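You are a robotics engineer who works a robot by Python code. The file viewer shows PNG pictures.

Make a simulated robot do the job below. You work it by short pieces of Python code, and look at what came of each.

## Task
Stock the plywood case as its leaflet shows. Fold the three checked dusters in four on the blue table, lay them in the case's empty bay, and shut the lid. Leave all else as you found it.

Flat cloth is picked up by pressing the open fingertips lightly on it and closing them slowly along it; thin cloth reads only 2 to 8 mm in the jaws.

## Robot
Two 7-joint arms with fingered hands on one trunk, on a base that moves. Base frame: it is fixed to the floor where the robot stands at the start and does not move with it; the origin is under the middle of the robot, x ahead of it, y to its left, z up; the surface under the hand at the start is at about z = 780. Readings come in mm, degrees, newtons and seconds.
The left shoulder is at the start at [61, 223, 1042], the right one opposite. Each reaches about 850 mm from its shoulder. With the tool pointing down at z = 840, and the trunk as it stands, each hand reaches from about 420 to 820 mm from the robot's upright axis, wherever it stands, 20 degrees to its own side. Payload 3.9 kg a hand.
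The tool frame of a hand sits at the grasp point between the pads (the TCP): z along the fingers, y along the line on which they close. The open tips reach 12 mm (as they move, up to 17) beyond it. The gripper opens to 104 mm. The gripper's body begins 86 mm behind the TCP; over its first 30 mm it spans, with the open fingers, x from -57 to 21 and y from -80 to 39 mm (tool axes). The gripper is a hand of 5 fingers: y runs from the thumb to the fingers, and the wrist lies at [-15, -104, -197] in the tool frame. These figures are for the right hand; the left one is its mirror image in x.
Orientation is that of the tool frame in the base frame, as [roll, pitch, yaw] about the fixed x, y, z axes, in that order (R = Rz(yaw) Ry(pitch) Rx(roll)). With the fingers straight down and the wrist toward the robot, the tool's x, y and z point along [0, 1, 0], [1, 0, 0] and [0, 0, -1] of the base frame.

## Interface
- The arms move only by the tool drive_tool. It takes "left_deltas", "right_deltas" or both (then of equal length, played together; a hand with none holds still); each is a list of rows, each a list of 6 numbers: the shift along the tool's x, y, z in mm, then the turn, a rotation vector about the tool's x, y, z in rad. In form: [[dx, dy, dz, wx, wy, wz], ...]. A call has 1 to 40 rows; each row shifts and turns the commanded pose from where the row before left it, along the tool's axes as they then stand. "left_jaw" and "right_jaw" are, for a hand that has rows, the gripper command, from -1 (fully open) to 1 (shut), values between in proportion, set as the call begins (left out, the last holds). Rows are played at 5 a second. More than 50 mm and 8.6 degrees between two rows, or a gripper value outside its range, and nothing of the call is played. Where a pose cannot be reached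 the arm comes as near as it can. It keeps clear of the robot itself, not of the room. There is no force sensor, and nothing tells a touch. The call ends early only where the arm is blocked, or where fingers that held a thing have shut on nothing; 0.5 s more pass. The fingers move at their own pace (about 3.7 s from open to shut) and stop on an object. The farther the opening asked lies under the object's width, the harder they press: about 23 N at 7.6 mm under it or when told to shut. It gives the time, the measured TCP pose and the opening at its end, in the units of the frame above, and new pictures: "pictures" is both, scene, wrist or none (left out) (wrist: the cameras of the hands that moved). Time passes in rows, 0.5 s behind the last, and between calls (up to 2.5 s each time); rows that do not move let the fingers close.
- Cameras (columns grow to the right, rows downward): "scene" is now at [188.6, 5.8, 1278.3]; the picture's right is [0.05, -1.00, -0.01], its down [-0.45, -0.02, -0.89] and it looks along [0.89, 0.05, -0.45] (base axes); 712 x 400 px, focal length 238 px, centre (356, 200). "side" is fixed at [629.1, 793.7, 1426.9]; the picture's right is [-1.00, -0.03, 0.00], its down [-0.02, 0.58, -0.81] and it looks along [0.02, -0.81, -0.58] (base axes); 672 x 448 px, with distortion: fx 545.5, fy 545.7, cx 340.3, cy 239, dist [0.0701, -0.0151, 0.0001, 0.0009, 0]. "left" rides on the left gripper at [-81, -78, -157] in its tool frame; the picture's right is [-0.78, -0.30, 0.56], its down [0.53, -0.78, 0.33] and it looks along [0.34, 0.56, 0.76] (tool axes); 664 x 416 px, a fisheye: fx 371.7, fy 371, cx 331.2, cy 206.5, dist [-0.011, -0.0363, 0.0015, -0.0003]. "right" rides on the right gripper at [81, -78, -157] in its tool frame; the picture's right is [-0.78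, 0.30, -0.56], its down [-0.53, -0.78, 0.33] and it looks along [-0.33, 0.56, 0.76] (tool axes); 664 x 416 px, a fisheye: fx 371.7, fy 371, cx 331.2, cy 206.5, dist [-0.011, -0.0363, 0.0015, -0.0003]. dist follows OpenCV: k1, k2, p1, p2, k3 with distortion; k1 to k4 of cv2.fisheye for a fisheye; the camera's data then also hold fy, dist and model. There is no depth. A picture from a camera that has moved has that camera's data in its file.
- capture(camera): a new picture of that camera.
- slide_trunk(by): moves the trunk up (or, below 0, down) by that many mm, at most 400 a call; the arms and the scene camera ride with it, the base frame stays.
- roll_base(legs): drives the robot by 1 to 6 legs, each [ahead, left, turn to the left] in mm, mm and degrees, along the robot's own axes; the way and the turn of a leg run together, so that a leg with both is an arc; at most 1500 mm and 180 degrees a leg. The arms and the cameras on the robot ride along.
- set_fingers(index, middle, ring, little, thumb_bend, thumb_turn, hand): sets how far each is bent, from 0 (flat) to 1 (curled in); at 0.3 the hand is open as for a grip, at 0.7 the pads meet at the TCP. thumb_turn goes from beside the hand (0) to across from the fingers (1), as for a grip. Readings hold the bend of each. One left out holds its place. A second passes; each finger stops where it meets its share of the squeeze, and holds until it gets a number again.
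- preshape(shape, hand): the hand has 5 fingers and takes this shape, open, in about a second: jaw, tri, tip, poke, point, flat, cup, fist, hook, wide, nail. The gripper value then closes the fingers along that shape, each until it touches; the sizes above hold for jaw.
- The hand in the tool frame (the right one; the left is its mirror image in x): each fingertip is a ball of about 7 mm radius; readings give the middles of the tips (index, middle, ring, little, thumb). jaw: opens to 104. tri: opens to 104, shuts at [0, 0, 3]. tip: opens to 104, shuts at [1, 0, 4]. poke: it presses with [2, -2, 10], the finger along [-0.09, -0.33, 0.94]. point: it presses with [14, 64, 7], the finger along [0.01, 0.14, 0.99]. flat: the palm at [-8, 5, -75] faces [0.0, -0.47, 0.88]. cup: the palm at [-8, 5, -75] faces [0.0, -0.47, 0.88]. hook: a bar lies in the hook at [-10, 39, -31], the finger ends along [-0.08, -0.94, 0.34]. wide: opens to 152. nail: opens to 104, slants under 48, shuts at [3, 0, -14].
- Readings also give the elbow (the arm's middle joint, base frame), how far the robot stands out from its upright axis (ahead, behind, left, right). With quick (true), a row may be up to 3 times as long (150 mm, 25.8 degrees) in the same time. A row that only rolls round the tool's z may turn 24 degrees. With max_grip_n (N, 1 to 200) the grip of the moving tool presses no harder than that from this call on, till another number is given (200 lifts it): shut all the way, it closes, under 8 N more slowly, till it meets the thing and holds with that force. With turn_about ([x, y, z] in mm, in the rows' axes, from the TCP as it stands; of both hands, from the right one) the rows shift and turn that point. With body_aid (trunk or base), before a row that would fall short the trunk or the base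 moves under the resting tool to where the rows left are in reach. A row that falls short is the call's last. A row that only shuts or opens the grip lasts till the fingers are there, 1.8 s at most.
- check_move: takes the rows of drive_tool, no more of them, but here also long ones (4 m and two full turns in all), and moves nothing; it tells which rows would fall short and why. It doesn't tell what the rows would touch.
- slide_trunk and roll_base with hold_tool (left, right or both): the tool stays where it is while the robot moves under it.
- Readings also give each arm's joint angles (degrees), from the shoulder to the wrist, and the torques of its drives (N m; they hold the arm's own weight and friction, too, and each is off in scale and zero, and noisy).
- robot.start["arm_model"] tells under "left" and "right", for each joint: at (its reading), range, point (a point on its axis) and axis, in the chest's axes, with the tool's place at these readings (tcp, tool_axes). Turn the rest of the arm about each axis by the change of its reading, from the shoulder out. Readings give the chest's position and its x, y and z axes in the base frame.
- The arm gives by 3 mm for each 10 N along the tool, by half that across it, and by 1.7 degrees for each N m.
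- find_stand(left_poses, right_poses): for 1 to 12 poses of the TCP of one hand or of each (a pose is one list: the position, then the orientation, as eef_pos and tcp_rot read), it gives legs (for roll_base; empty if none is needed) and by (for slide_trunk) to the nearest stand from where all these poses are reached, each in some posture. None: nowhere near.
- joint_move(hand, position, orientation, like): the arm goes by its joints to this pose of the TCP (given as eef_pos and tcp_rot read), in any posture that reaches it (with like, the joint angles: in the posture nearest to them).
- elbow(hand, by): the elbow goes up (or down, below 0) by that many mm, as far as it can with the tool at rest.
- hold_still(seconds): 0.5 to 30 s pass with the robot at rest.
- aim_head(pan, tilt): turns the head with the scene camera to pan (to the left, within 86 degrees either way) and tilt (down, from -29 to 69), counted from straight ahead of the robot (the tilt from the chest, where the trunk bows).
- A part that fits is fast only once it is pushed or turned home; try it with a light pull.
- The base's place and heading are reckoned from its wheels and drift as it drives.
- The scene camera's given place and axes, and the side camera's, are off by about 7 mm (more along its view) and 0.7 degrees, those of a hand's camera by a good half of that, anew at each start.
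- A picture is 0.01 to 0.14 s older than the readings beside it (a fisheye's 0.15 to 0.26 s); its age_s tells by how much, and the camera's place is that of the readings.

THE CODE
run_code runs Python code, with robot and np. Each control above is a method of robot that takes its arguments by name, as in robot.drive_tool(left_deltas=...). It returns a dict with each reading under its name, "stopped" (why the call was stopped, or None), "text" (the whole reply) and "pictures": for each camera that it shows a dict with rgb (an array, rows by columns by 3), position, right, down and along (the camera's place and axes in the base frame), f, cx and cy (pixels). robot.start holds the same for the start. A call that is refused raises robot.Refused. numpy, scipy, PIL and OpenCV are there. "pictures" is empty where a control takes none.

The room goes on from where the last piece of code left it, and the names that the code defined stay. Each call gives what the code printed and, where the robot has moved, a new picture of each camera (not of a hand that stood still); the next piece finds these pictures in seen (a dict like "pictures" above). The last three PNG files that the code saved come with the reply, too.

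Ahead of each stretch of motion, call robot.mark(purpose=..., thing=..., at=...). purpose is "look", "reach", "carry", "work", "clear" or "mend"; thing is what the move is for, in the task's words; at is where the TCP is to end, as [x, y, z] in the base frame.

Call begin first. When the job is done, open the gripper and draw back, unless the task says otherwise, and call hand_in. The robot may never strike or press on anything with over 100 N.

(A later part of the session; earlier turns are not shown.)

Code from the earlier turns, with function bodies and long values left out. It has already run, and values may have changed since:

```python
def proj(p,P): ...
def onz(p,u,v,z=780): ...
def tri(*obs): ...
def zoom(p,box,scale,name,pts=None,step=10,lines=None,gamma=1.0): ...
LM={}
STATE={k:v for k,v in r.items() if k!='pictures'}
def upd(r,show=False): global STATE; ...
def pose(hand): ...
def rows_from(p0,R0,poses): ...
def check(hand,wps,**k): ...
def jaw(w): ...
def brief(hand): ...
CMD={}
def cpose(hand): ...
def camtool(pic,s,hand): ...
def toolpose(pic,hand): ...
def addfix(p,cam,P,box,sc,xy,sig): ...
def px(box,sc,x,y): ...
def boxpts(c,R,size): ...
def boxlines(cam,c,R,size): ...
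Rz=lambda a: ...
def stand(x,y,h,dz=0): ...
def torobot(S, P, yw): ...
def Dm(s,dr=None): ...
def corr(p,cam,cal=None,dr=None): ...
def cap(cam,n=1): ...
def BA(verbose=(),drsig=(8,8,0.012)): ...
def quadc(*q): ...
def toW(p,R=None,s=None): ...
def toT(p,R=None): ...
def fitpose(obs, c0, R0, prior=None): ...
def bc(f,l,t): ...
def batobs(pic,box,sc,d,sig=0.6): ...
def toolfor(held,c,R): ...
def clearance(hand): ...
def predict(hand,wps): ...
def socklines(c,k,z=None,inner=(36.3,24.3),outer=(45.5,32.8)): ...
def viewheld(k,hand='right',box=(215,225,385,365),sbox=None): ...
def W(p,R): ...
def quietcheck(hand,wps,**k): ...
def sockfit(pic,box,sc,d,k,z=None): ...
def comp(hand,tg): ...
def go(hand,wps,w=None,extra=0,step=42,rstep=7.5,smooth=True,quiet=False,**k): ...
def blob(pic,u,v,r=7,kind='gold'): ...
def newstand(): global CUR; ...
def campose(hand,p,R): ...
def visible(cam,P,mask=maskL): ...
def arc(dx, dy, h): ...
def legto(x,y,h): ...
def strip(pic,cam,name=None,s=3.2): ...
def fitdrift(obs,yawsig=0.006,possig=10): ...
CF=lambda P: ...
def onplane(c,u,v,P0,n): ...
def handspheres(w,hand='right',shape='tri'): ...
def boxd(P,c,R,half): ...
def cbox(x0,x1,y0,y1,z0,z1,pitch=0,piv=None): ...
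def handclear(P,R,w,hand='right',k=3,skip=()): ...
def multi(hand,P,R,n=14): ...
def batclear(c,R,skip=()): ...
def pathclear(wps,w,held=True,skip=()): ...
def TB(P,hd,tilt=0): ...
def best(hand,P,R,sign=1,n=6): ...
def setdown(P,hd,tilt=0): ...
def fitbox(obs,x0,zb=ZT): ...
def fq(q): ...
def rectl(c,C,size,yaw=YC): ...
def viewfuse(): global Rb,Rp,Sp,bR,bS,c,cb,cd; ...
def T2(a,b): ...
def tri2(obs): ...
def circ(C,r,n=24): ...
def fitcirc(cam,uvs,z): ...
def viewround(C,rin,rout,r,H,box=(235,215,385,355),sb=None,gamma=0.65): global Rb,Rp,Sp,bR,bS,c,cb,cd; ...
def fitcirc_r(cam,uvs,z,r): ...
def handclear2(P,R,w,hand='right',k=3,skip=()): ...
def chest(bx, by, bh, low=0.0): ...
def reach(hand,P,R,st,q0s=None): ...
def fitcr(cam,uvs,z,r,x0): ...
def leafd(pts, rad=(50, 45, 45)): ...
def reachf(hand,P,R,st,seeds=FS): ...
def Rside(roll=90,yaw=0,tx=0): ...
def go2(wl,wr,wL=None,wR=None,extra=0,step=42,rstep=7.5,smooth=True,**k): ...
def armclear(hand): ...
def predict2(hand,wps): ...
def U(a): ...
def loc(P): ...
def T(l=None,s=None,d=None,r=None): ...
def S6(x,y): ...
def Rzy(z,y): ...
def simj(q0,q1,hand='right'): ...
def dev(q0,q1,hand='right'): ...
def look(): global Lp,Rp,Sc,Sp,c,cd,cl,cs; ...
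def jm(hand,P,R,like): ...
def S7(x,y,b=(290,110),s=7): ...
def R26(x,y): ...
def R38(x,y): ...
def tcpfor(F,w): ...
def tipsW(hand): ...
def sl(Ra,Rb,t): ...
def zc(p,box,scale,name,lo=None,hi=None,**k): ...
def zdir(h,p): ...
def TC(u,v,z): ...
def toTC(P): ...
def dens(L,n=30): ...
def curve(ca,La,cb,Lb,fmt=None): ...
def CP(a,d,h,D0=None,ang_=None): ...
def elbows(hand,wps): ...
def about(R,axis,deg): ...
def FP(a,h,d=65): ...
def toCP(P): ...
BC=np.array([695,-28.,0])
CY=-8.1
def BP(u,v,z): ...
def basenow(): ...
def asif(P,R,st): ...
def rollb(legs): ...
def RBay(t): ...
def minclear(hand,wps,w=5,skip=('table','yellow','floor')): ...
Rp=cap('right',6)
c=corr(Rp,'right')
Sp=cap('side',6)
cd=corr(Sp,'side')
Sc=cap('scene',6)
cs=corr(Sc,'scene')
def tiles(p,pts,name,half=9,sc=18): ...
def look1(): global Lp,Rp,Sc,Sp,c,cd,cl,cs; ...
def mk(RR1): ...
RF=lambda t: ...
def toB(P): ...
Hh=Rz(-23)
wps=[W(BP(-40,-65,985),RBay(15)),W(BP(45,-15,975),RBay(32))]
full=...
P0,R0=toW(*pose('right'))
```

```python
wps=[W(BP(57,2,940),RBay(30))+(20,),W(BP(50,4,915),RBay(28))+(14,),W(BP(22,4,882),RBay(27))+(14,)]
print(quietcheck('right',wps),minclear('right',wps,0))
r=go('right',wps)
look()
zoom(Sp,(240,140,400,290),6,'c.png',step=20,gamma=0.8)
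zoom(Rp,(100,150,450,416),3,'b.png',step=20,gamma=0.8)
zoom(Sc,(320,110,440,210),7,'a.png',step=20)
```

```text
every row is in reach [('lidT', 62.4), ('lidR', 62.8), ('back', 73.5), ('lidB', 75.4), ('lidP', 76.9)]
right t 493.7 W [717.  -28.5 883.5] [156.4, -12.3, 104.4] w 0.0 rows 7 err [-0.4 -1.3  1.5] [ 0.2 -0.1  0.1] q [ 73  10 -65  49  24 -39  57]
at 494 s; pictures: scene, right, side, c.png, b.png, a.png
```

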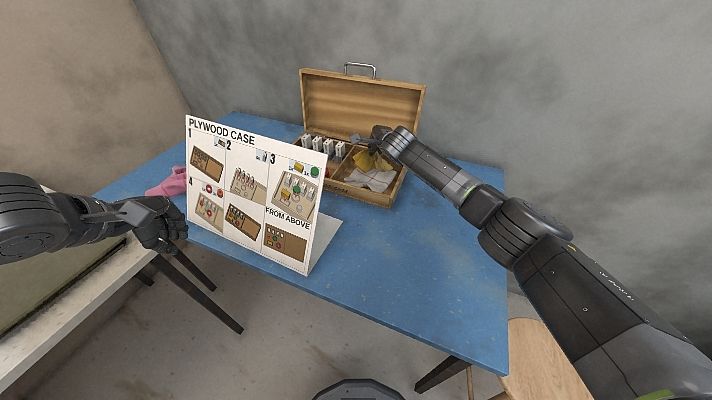

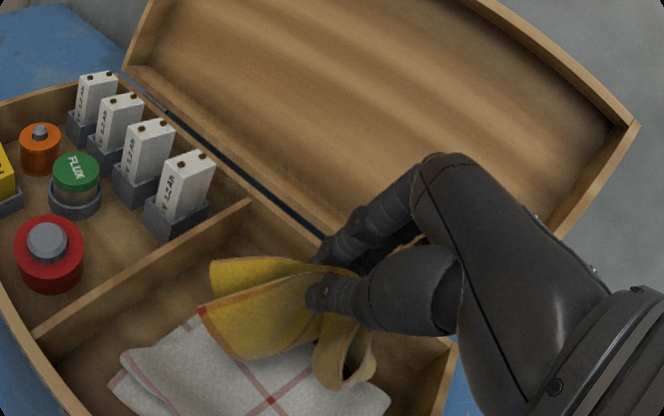

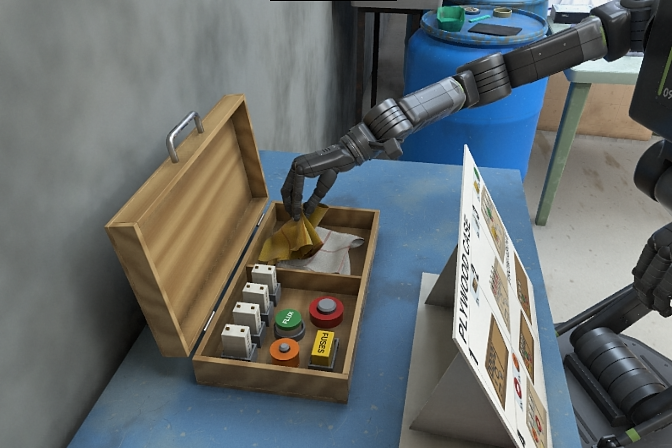

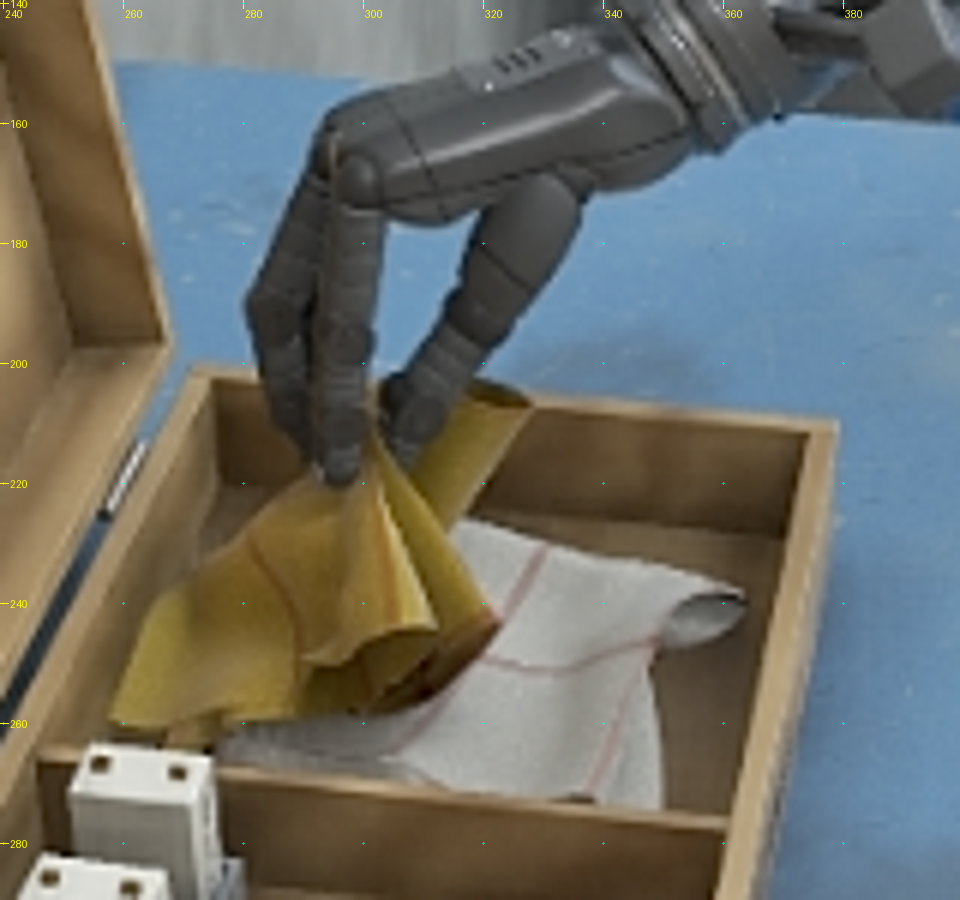

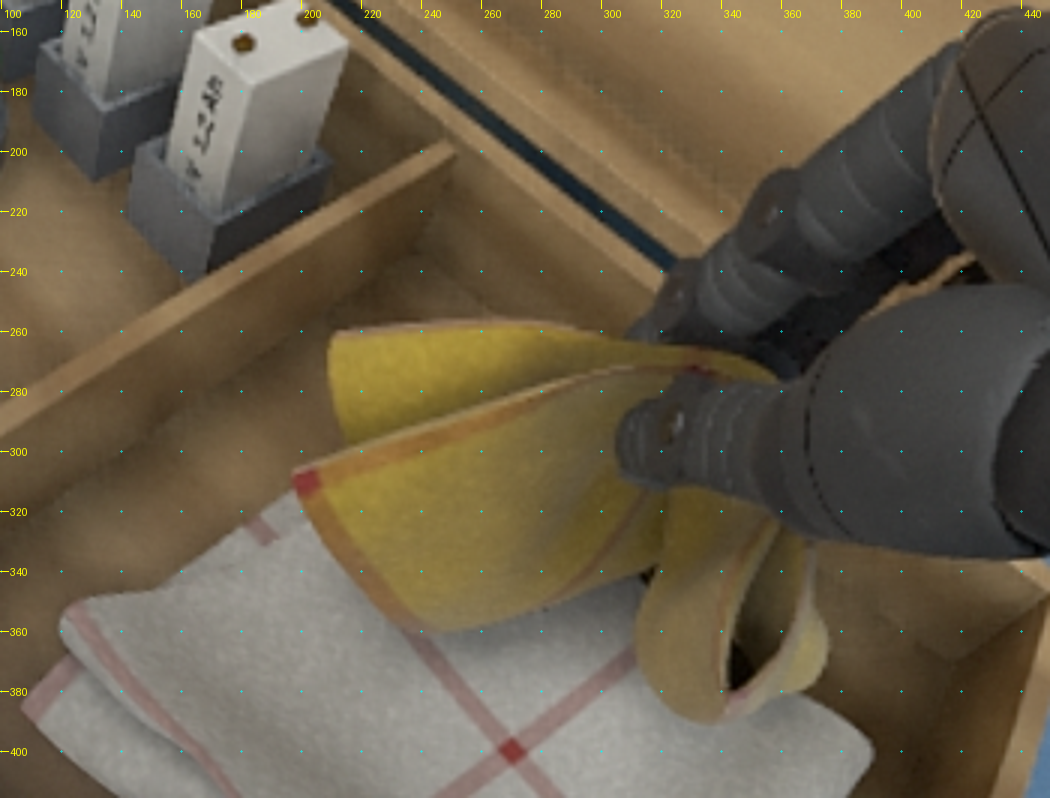

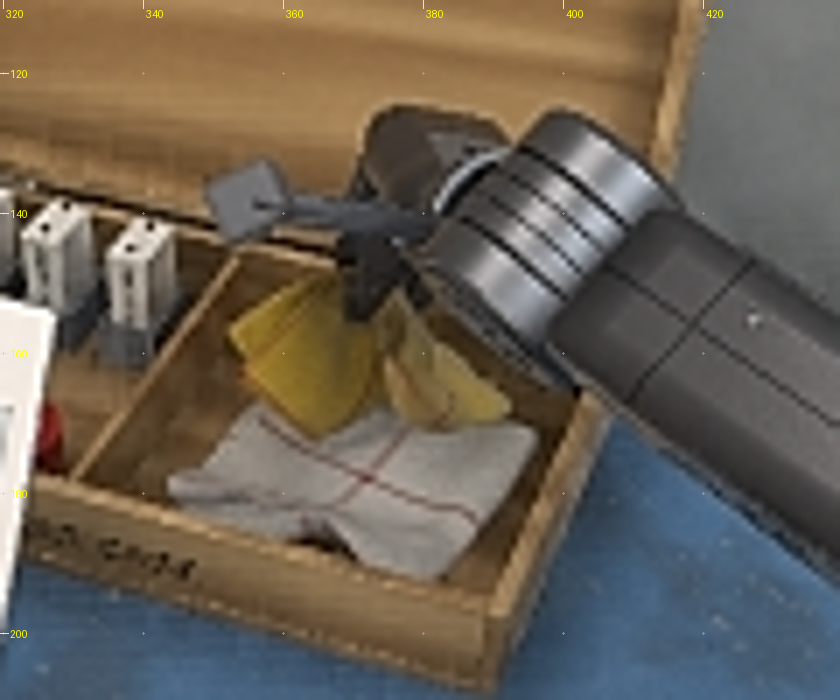

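```python
wps=[W(BP(-6,3,852),RBay(25))+(14,),W(BP(-24,2,832),RBay(25))+(12,),W(BP(-33,2,819),RBay(26))+(9,)]
print(quietcheck('right',wps),minclear('right',wps,15))
r=go('right',wps)
look()
zoom(Sp,(240,160,400,290),7,'c.png',step=20,gamma=0.8)
zoom(Rp,(100,150,450,416),3,'b.png',step=20,gamma=0.8)
zoom(Sc,(320,120,440,210),7,'a.png',step=20)
```

```text
every row is in reach [('front', 21.3), ('right', 47.0), ('leaf', 72.8), ('back', 73.6), ('div', 78.5)]
right t 495.5 W [662.4 -23.4 820.6] [155.1, -11.9, 104.6] w 0.0 rows 7 err [-0.3 -2.   1.6] [-0.2 -0.1  0.1] q [ 62  12 -64  62   7 -42  69]
at 496 s; pictures: scene, right, side, c.png, b.png, a.png
```

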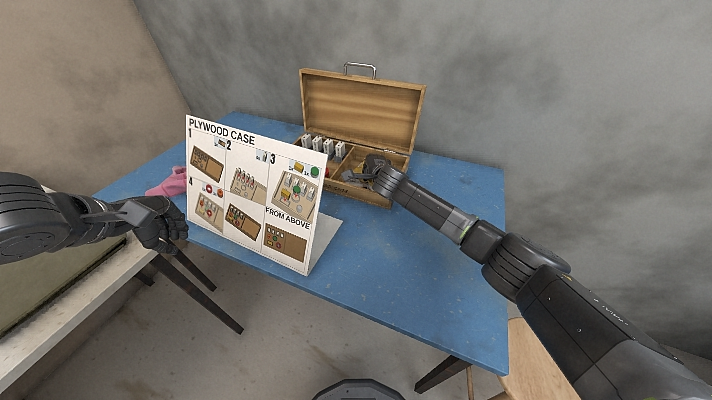

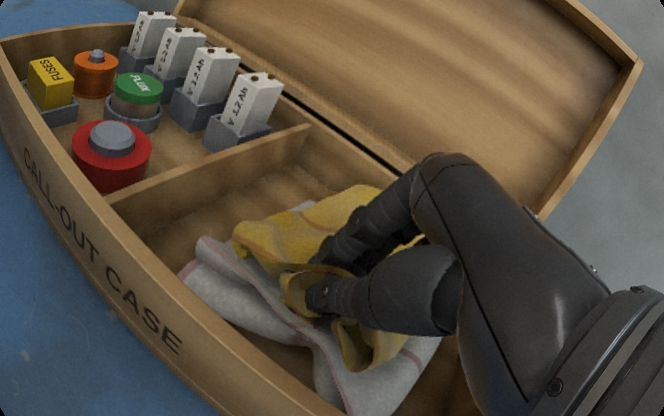

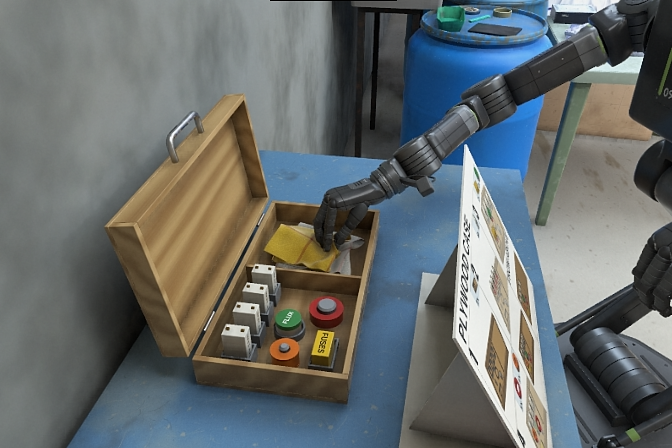

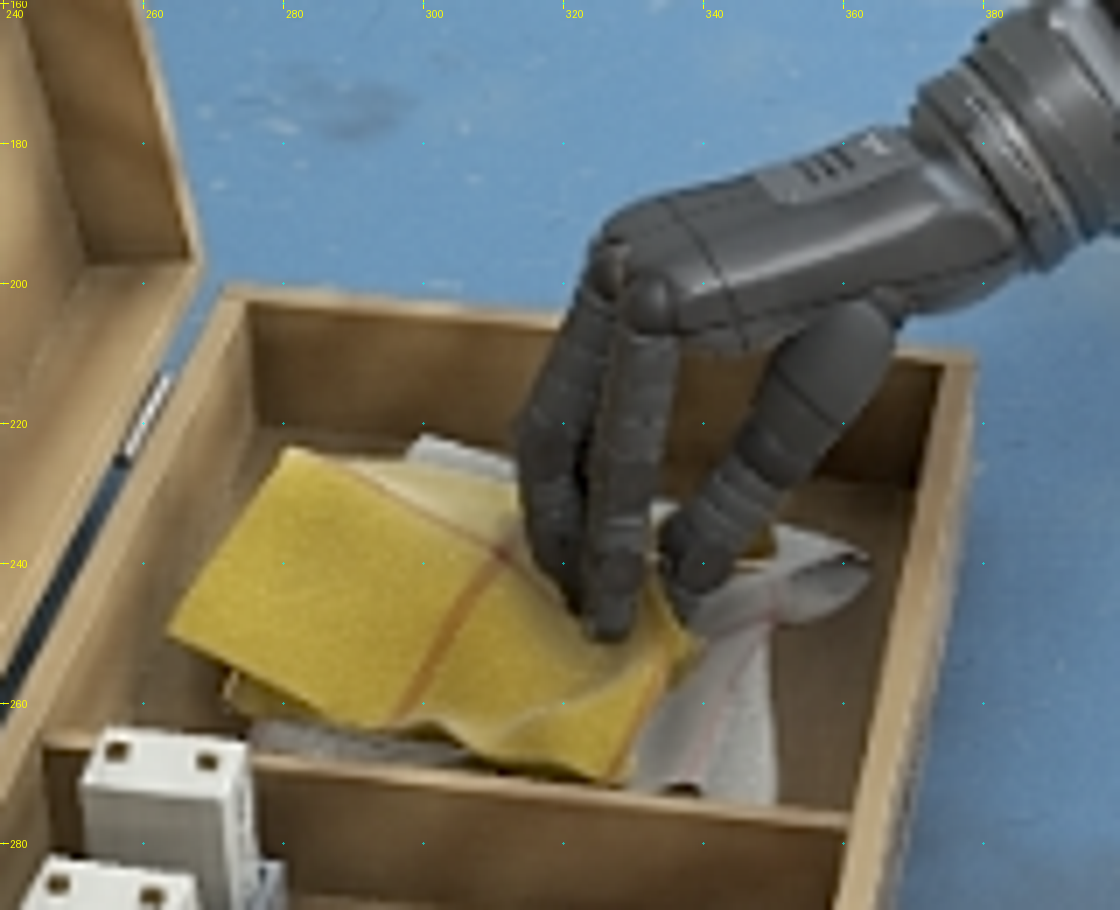

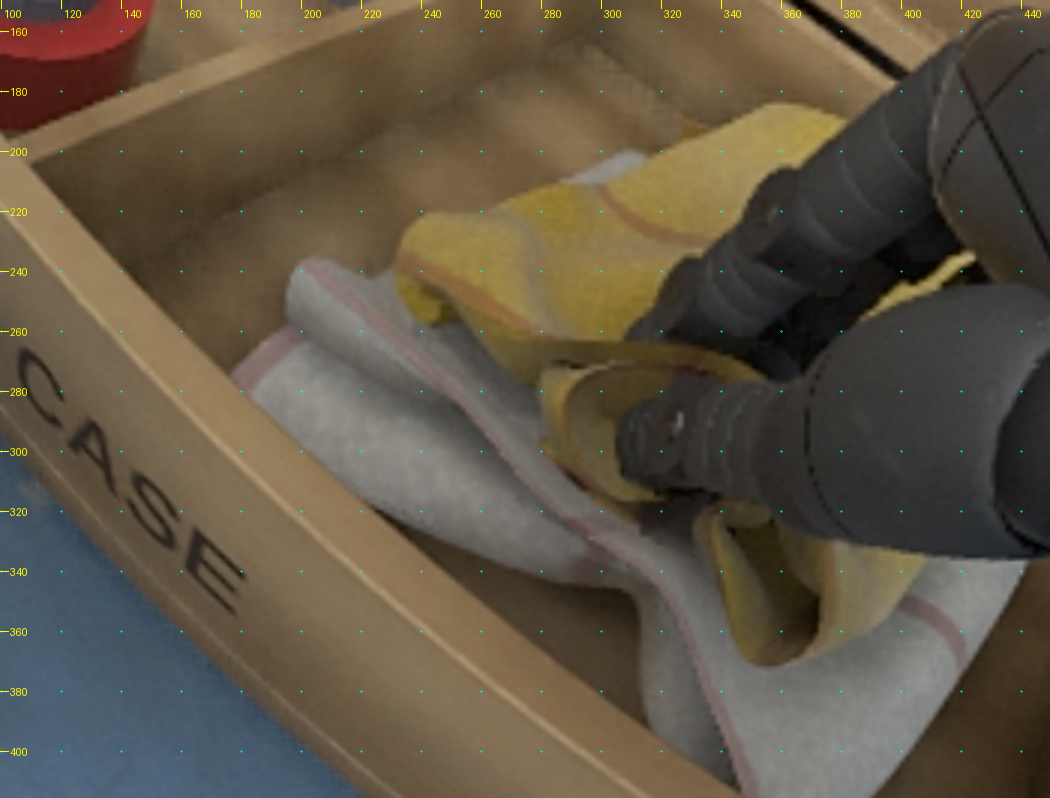

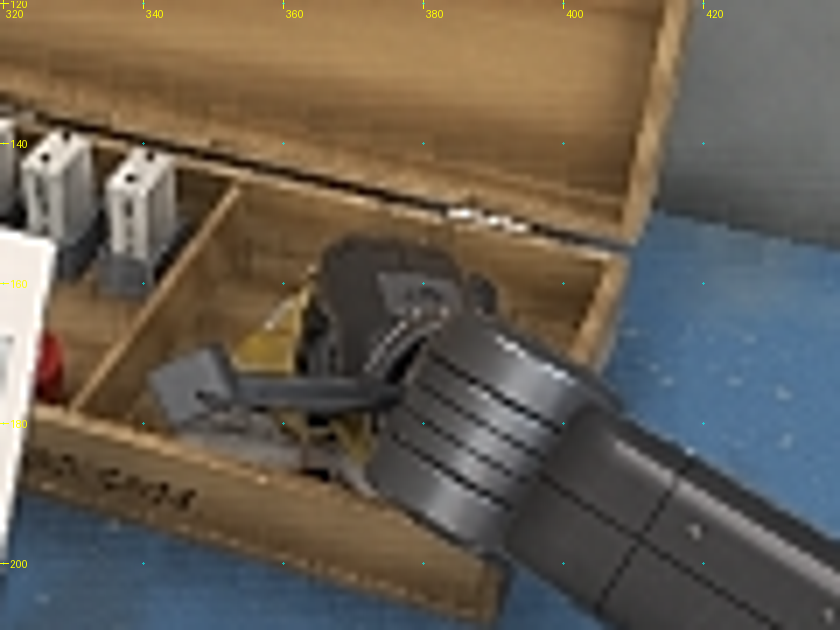

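```python
print(STATE.keys())
for t in (50,58,66,75):
    for u in (30,42):
        print(t,u,handclear(BP(u,0,823),RBay(t),15,hand='right',k=4,skip=('table','yellow')))
st=(60,-115,15)
for st in [(60,-115,15),(30,-140,15),(80,-100,10)]:
    wps=[asif(BP(0,0,960),RBay(50),st),asif(BP(-10,0,950),RBay(78),st),asif(BP(0,0,890),RBay(72),st),asif(BP(42,0,823),RBay(60),st),asif(BP(55,0,900),RBay(55),st)]
    print(st,quietcheck('right',wps))
```

```text
dict_keys(['stopped', 'text', 'clock', 'left_eef_pos', 'left_tcp_rot', 'left_grip_width', 'left_shape', 'left_bend', 'left_fingertips', 'left_joint angles', 'left_joint torques', 'left_elbow', 'right_eef_pos', 'right_tcp_rot', 'right_grip_width', 'right_shape', 'right_bend', 'right_fingertips', 'right_joint angles', 'right_joint torques', 'right_elbow', "right joints allow a turn about the tool's z of", 'trunk travel left (down, up)', 'robot x, y, heading', 'stands out', 'chest position', 'chest axes', 'head pan, tilt'])
50 30 [('floor', 15.9), ('back', 28.3), ('lidB', 39.0), ('right', 44.7)]
50 42 [('floor', 15.9), ('back', 17.7), ('lidB', 27.1), ('lidR', 39.7)]
58 30 [('floor', 13.7), ('back', 22.9), ('lidB', 31.9), ('lidR', 40.9)]
58 42 [('back', 11.8), ('floor', 13.7), ('lidB', 22.5), ('lidR', 32.7)]
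66 30 [('floor', 11.7), ('back', 18.9), ('lidB', 21.6), ('lidR', 34.2)]
66 42 [('back', 7.1), ('floor', 11.7), ('lidB', 12.8), ('lidR', 27.2)]
75 30 [('floor', 9.7), ('back', 11.1), ('lidB', 11.1), ('lidR', 28.5)]
75 42 [('lidB', 1.1), ('back', 1.6), ('floor', 9.7), ('lidP', 21.4)]
(60, -115, 15) every row is in reach
(30, -140, 15) every row is in reach
(80, -100, 10) every row is in reach
at 496 s; pictures: scene, side
```

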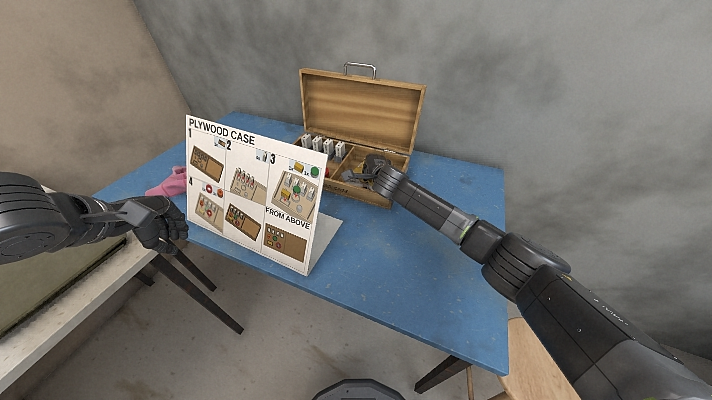

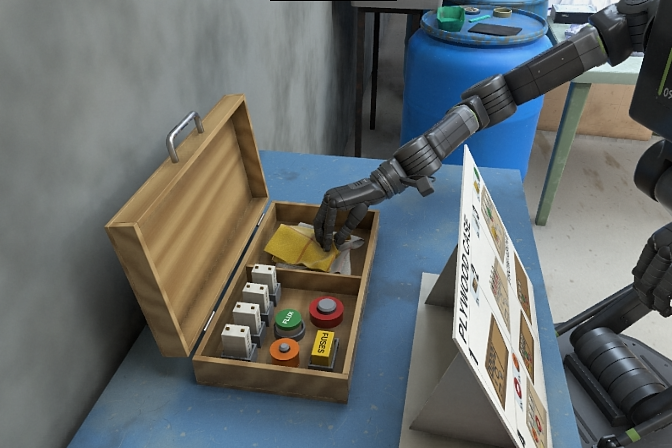

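```python
print(STATE['stands out'],STATE['chest position'],STATE['trunk travel left (down, up)'])
for st in [basenow(),(0,-160,15),(30,-140,15),(60,-115,15)]:
    wps=[asif(BP(0,0,960),RBay(50),st),asif(BP(-10,0,950),RBay(78),st),asif(BP(0,0,890),RBay(72),st),asif(BP(42,0,823),RBay(60),st),asif(BP(55,0,900),RBay(55),st)]
    print(np.round(st),quietcheck('right',wps))
    sh=np.array([st[0],st[1],0])+Rz(st[2])@np.array([61,-223,1122])
    print([np.linalg.norm(P+R@np.array([-15,-104,-197])-sh).round() for P,R in [(BP(45,-15,975),RBay(32)),(BP(-10,0,950),RBay(78)),(BP(42,0,823),RBay(60)),(BP(55,0,900),RBay(55))]])
```

```text
[750.0, 400.0, 620.0, 350.0] [-53.5, -187.5, 1130.9] [-246.0, 145.0]
[ -43. -180.   15.] right hand would fall short: row 6, 7, 8, 9, 10 (row 6: the arm is stretched; short by 2.0 mm and 7.0 degrees; the last pose is in reach with the trunk moved by -150.0 mm
[np.float64(573.0), np.float64(656.0), np.float64(658.0), np.float64(647.0)]
[   0 -160   15] every row is in reach
[np.float64(525.0), np.float64(608.0), np.float64(611.0), np.float64(599.0)]
[  30 -140   15] every row is in reach
[np.float64(489.0), np.float64(573.0), np.float64(577.0), np.float64(564.0)]
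[  60 -115   15] every row is in reach
[np.float64(452.0), np.float64(536.0), np.float64(541.0), np.float64(528.0)]
at 496 s; pictures: scene, side
```

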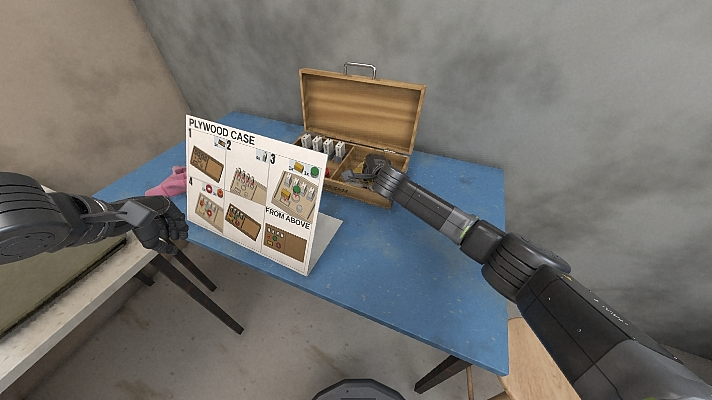

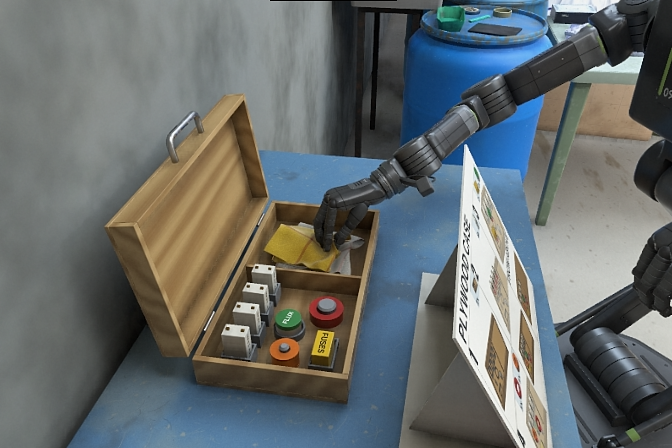

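```python
robot.mark(purpose='mend',thing='yellow duster',at=list(map(float,toT(BP(20,0,985)))))
wps=[W(BP(-12,2,850),RBay(27))+(18,),W(BP(20,2,895),RBay(30))+(22,),W(BP(30,0,945),RBay(34))+(30,),W(BP(20,0,985),RBay(38))]
print(quietcheck('right',wps))
r=go('right',wps)
def rollb(legs,**k):
    newstand(); r=upd(robot.roll_base(legs=legs,**k)); CMD.clear()
    print(r.get('stopped'),STATE['robot x, y, heading'],np.round(basenow(),1),STATE['clock']); return r
r=rollb([legto(25,-150,15)],hold_tool='right')
look()
print(toB(toW(pose('right')[0])).round(1),STATE['right_joint angles'])
keys=['lfR','lfB','lidL','lidR','FRb','FRt','BRt','lfRb']
pts=proj(cs,np.array([LM[k] for k in keys]))
zoom(Sc,(270,60,470,320),4.4,'a.png',step=20,pts=pts)
zoom(Sp,(240,100,400,290),6,'c.png',step=20,gamma=0.8)
```

```text
every row is in reach
right t 497.8 W [714.7 -31.1 985.8] [166.6, -16.8, 101.8] w 0.0 rows 8 err [-0.1 -0.3  0.8] [-0.  -0.1  0.1] q [ 85   8 -60  44  45 -53  43]
None [22.4, -162.6, 12.0] [  25.3 -151.3   14.8] 500.1
[ 19.5  -2.8 986.8] [79.3, 21.6, -61.0, 75.5, 40.2, -64.1, 57.5]
at 501 s; pictures: scene, right, left, side, a.png, c.png
```

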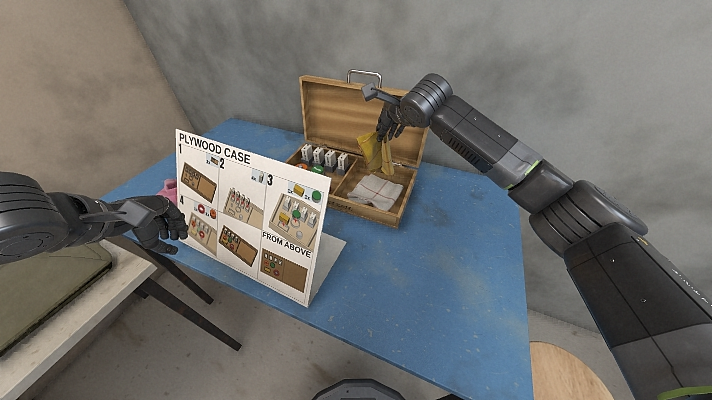

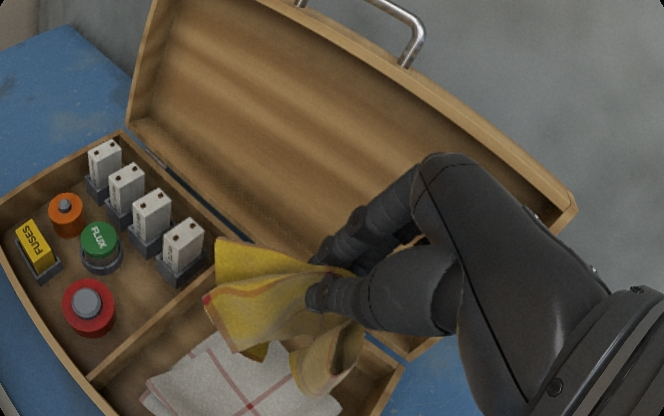

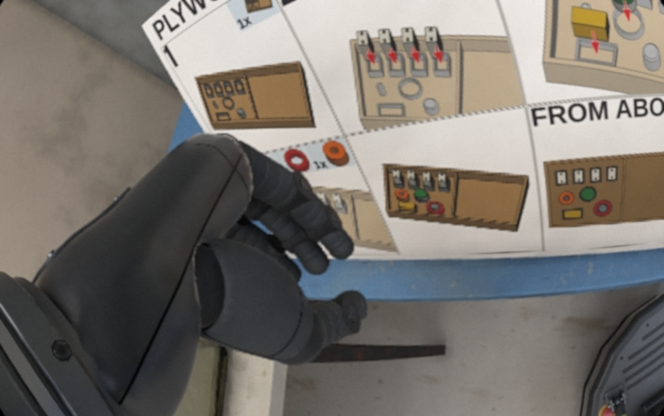

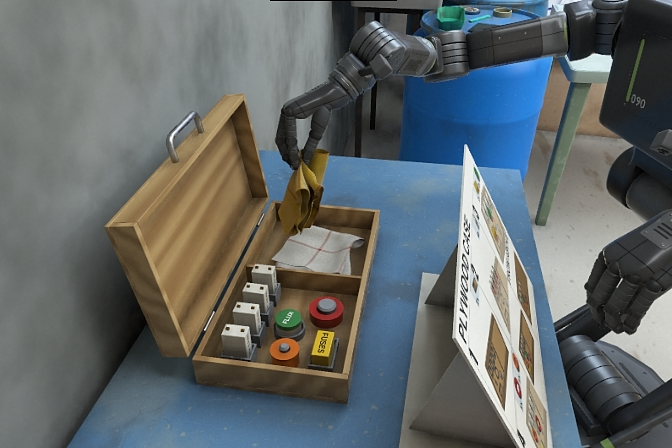

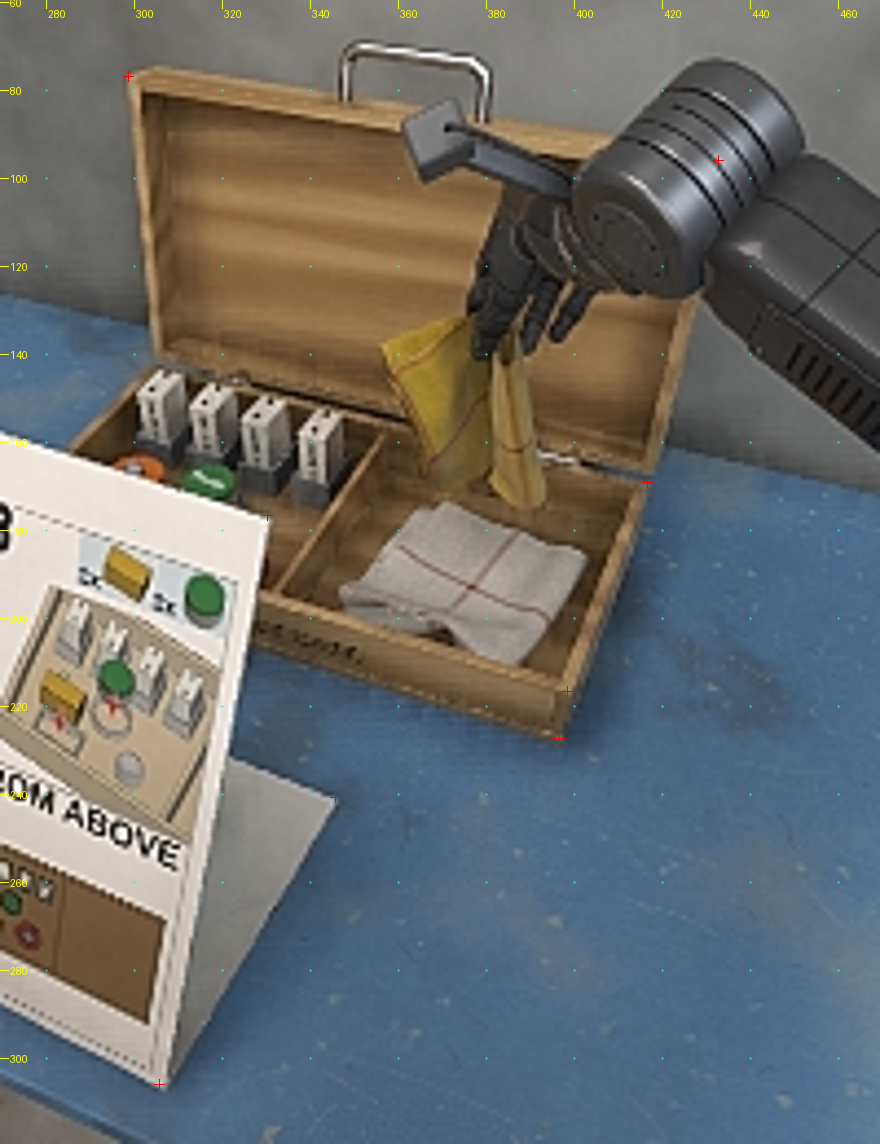

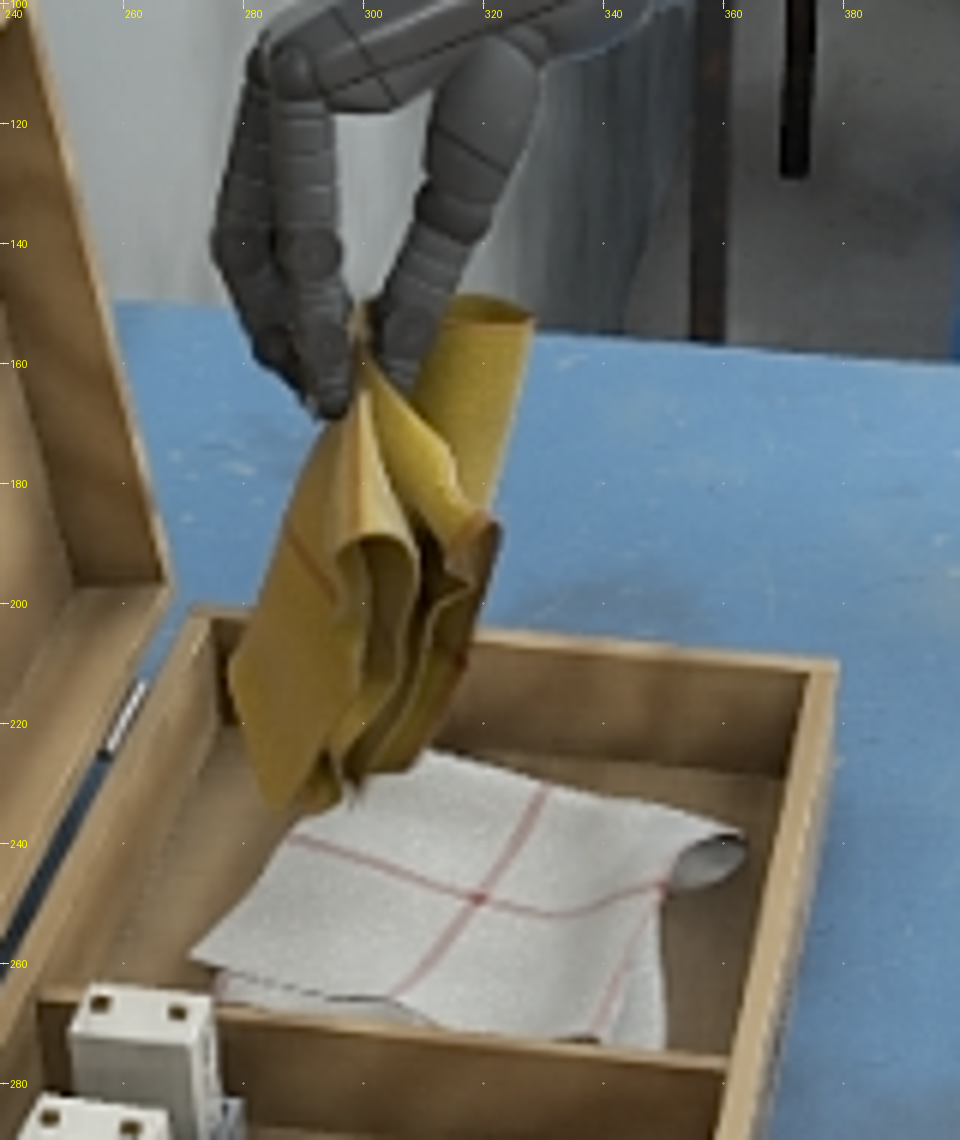

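```python
wps=[W(BP(0,0,980),RBay(82))]
print(quietcheck('right',wps),minclear('right',wps,0))
robot.mark(purpose='carry',thing='yellow duster',at=list(map(float,toT(BP(40,0,823)))))
r=go('right',wps)
look()
zoom(Sp,(240,100,400,290),6,'c.png',step=20,gamma=0.8)
zoom(Rp,(100,150,450,416),3,'b.png',step=20,gamma=0.8)
zoom(Sc,(320,100,440,220),7,'a.png',step=20)
```

```text
every row is in reach [('lidT', 59.3), ('lidR', 62.1), ('lidP', 78.3), ('lidB', 147.4), ('back', 151.9)]
right t 504.0 W [696.3 -28.8 977.4] [-147.0, -27.4, 83.4] w 0.0 rows 6 err [ 1.3 -0.9 -2.6] [ 0.1 -0.4  0.2] q [ 94   1 -49  14  72 -82  30]
at 505 s; pictures: scene, right, side, c.png, b.png, a.png
```

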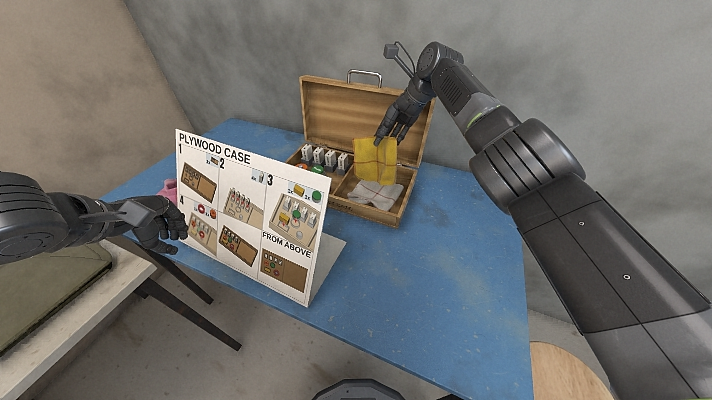

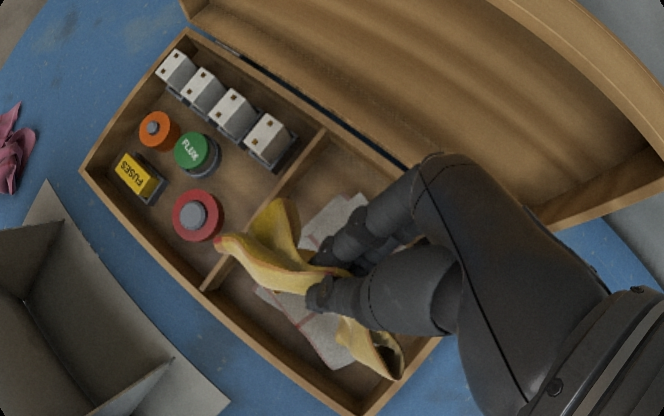

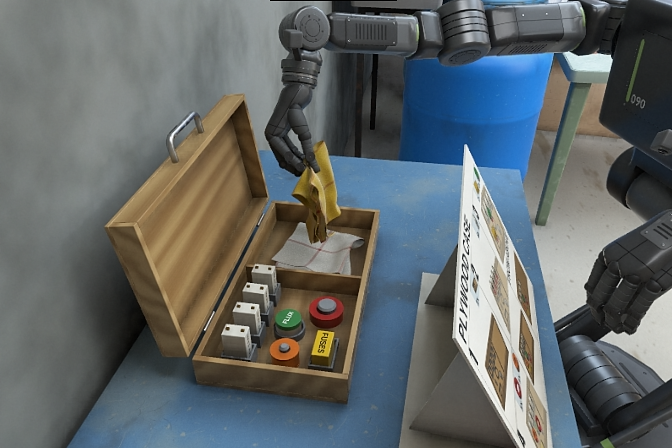

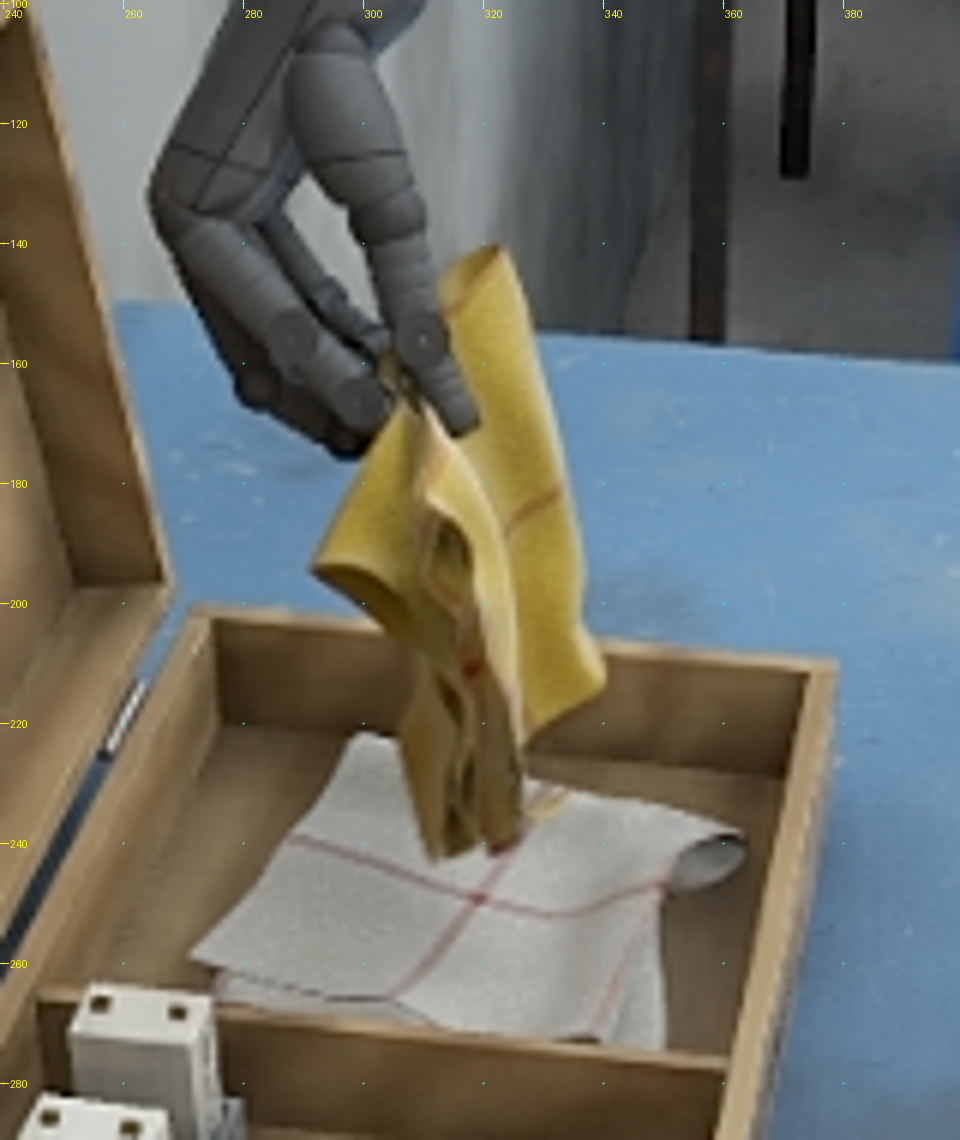

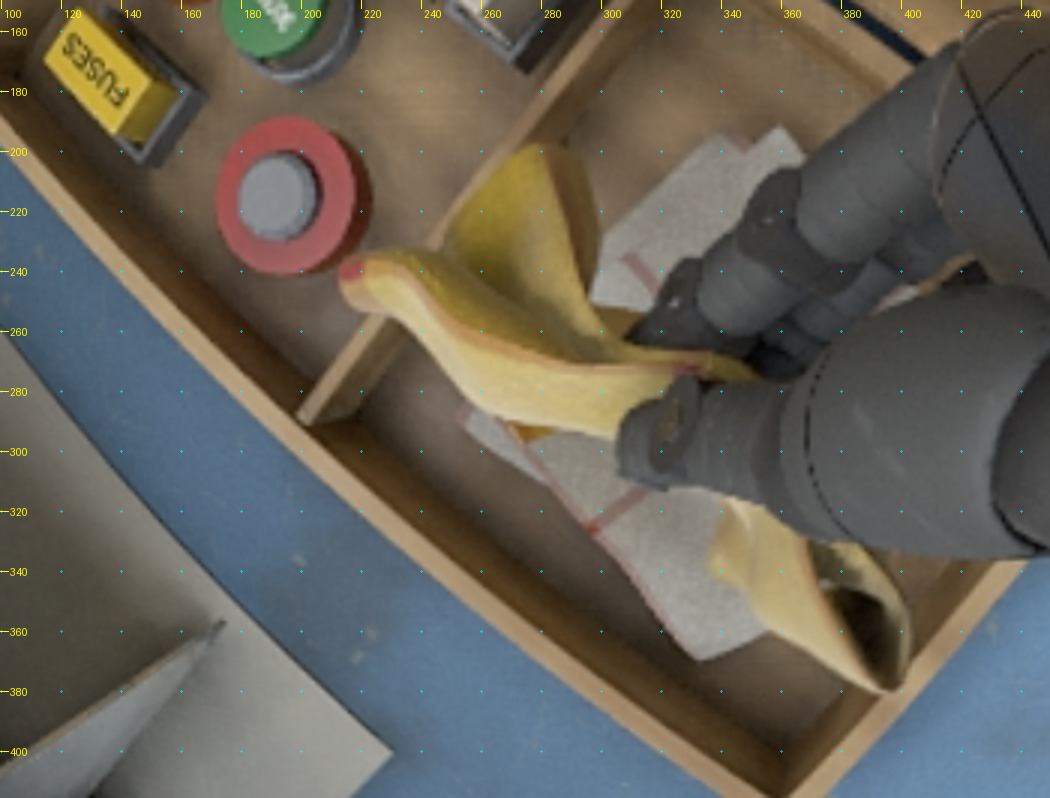

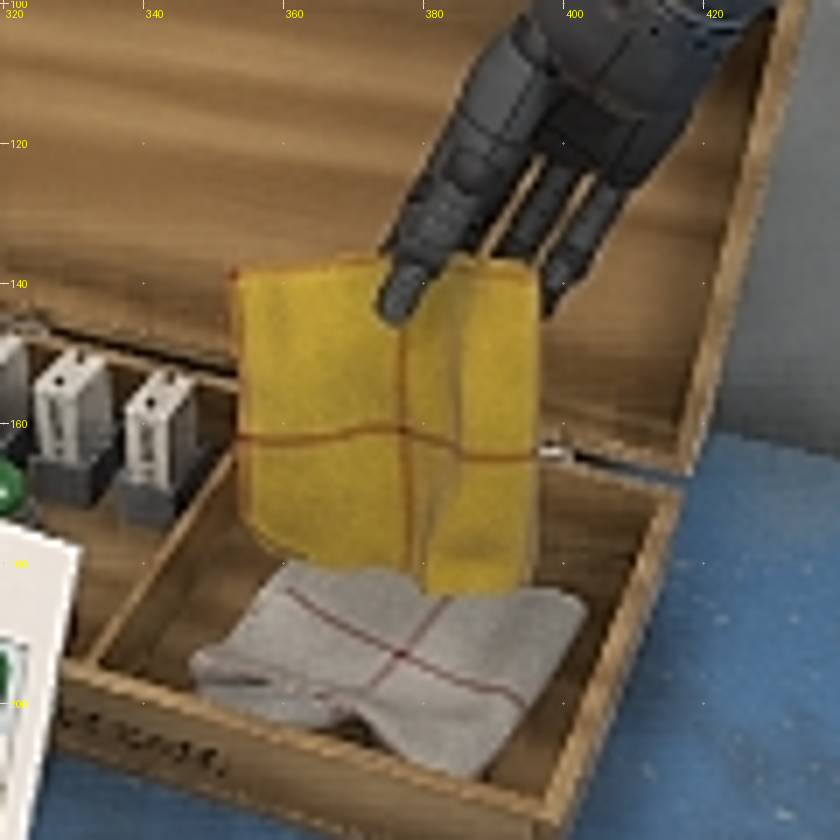

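```python
P0,R0=toW(*pose('right')); print(toB(P0).round(1))
for n,obs in [('botL',[(cd,322,241),(cs,355,174)]),('botL2',[(cd,312,242),(cs,363,179)]),('botR',[(cd,340,213),(cs,395,183)]),('topL',[(cd,311,184),(c,217,240),(cs,353,138.5)]),('topR',[(cd,322,141),(c,397,379),(cs,396,139)]),('upL',[(cd,292,195),(c,280,198)])]:
    X,e=tri(*obs); print(n,toB(X).round(0),e)
wps=[W(BP(-38,-4,942),RBay(80))+(22,),W(BP(-32,-4,912),RBay(77))+(14,),W(BP(-2,-4,872),RBay(70))+(14,),W(BP(24,-4,842),RBay(63))+(12,),W(BP(37,-4,825),RBay(58))+(9,)]
print(quietcheck('right',wps),minclear('right',wps,0))
```

```text
[  1.4  -0.6 977.4]
botL [-26.  54. 867.] [[-0.3, -0.3], [-0.1, 0.2]]
botL2 [ -6.  33. 843.] [[1.3, 1.6], [0.7, -1.0]]
botR [-30. -65. 861.] [[-4.2, -5.6], [-2.7, 3.8]]
topL [-15.  62. 983.] [[2.0, 0.3], [1.9, -4.2], [0.2, -0.4]]
topR [ -10.  -54. 1004.] [[1.1, -0.5], [0.8, -4.3], [0.1, 0.0]]
upL [ 22.  55. 955.] [[0.3, 0.0], [0.3, -0.6]]
every row is in reach [('back', 23.5), ('lidB', 27.7), ('lidR', 33.3), ('right', 39.7), ('lidP', 45.7)]
at 505 s; pictures: scene, side
```

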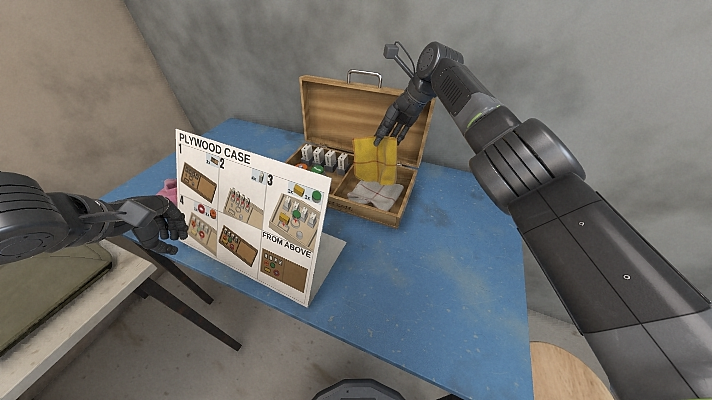

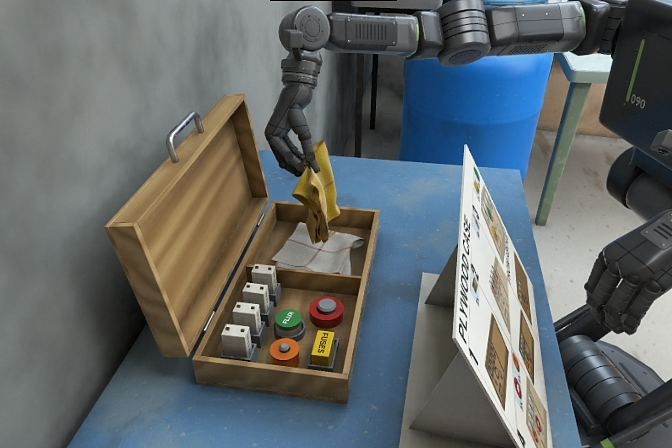

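```python
wps=[W(BP(-50,-5,957),RBay(81))+(22,),W(BP(-45,-5,936),RBay(79))+(14,),W(BP(-24,-5,906),RBay(75))+(14,),W(BP(3,-5,871),RBay(69))+(14,)]
print(quietcheck('right',wps),minclear('right',wps,0))
r=go('right',wps)
look()
zoom(Sp,(240,140,400,290),6,'c.png',step=20,gamma=0.8)
zoom(Rp,(100,150,450,416),3,'b.png',step=20,gamma=0.8)
zoom(Sc,(320,120,440,230),7,'a.png',step=20)
```

```text
every row is in reach [('lidR', 55.0), ('right', 63.0), ('back', 70.4), ('lidB', 70.7), ('lidP', 72.9)]
right t 508.3 W [697.6 -33.1 870.1] [-161.2, -26.1, 89.7] w 0.0 rows 10 err [ 0.4  0.3 -0.9] [0.2 0.1 0.2] q [ 75  12 -54  47  63 -68  41]
at 508 s; pictures: scene, right, side, c.png, b.png, a.png
```

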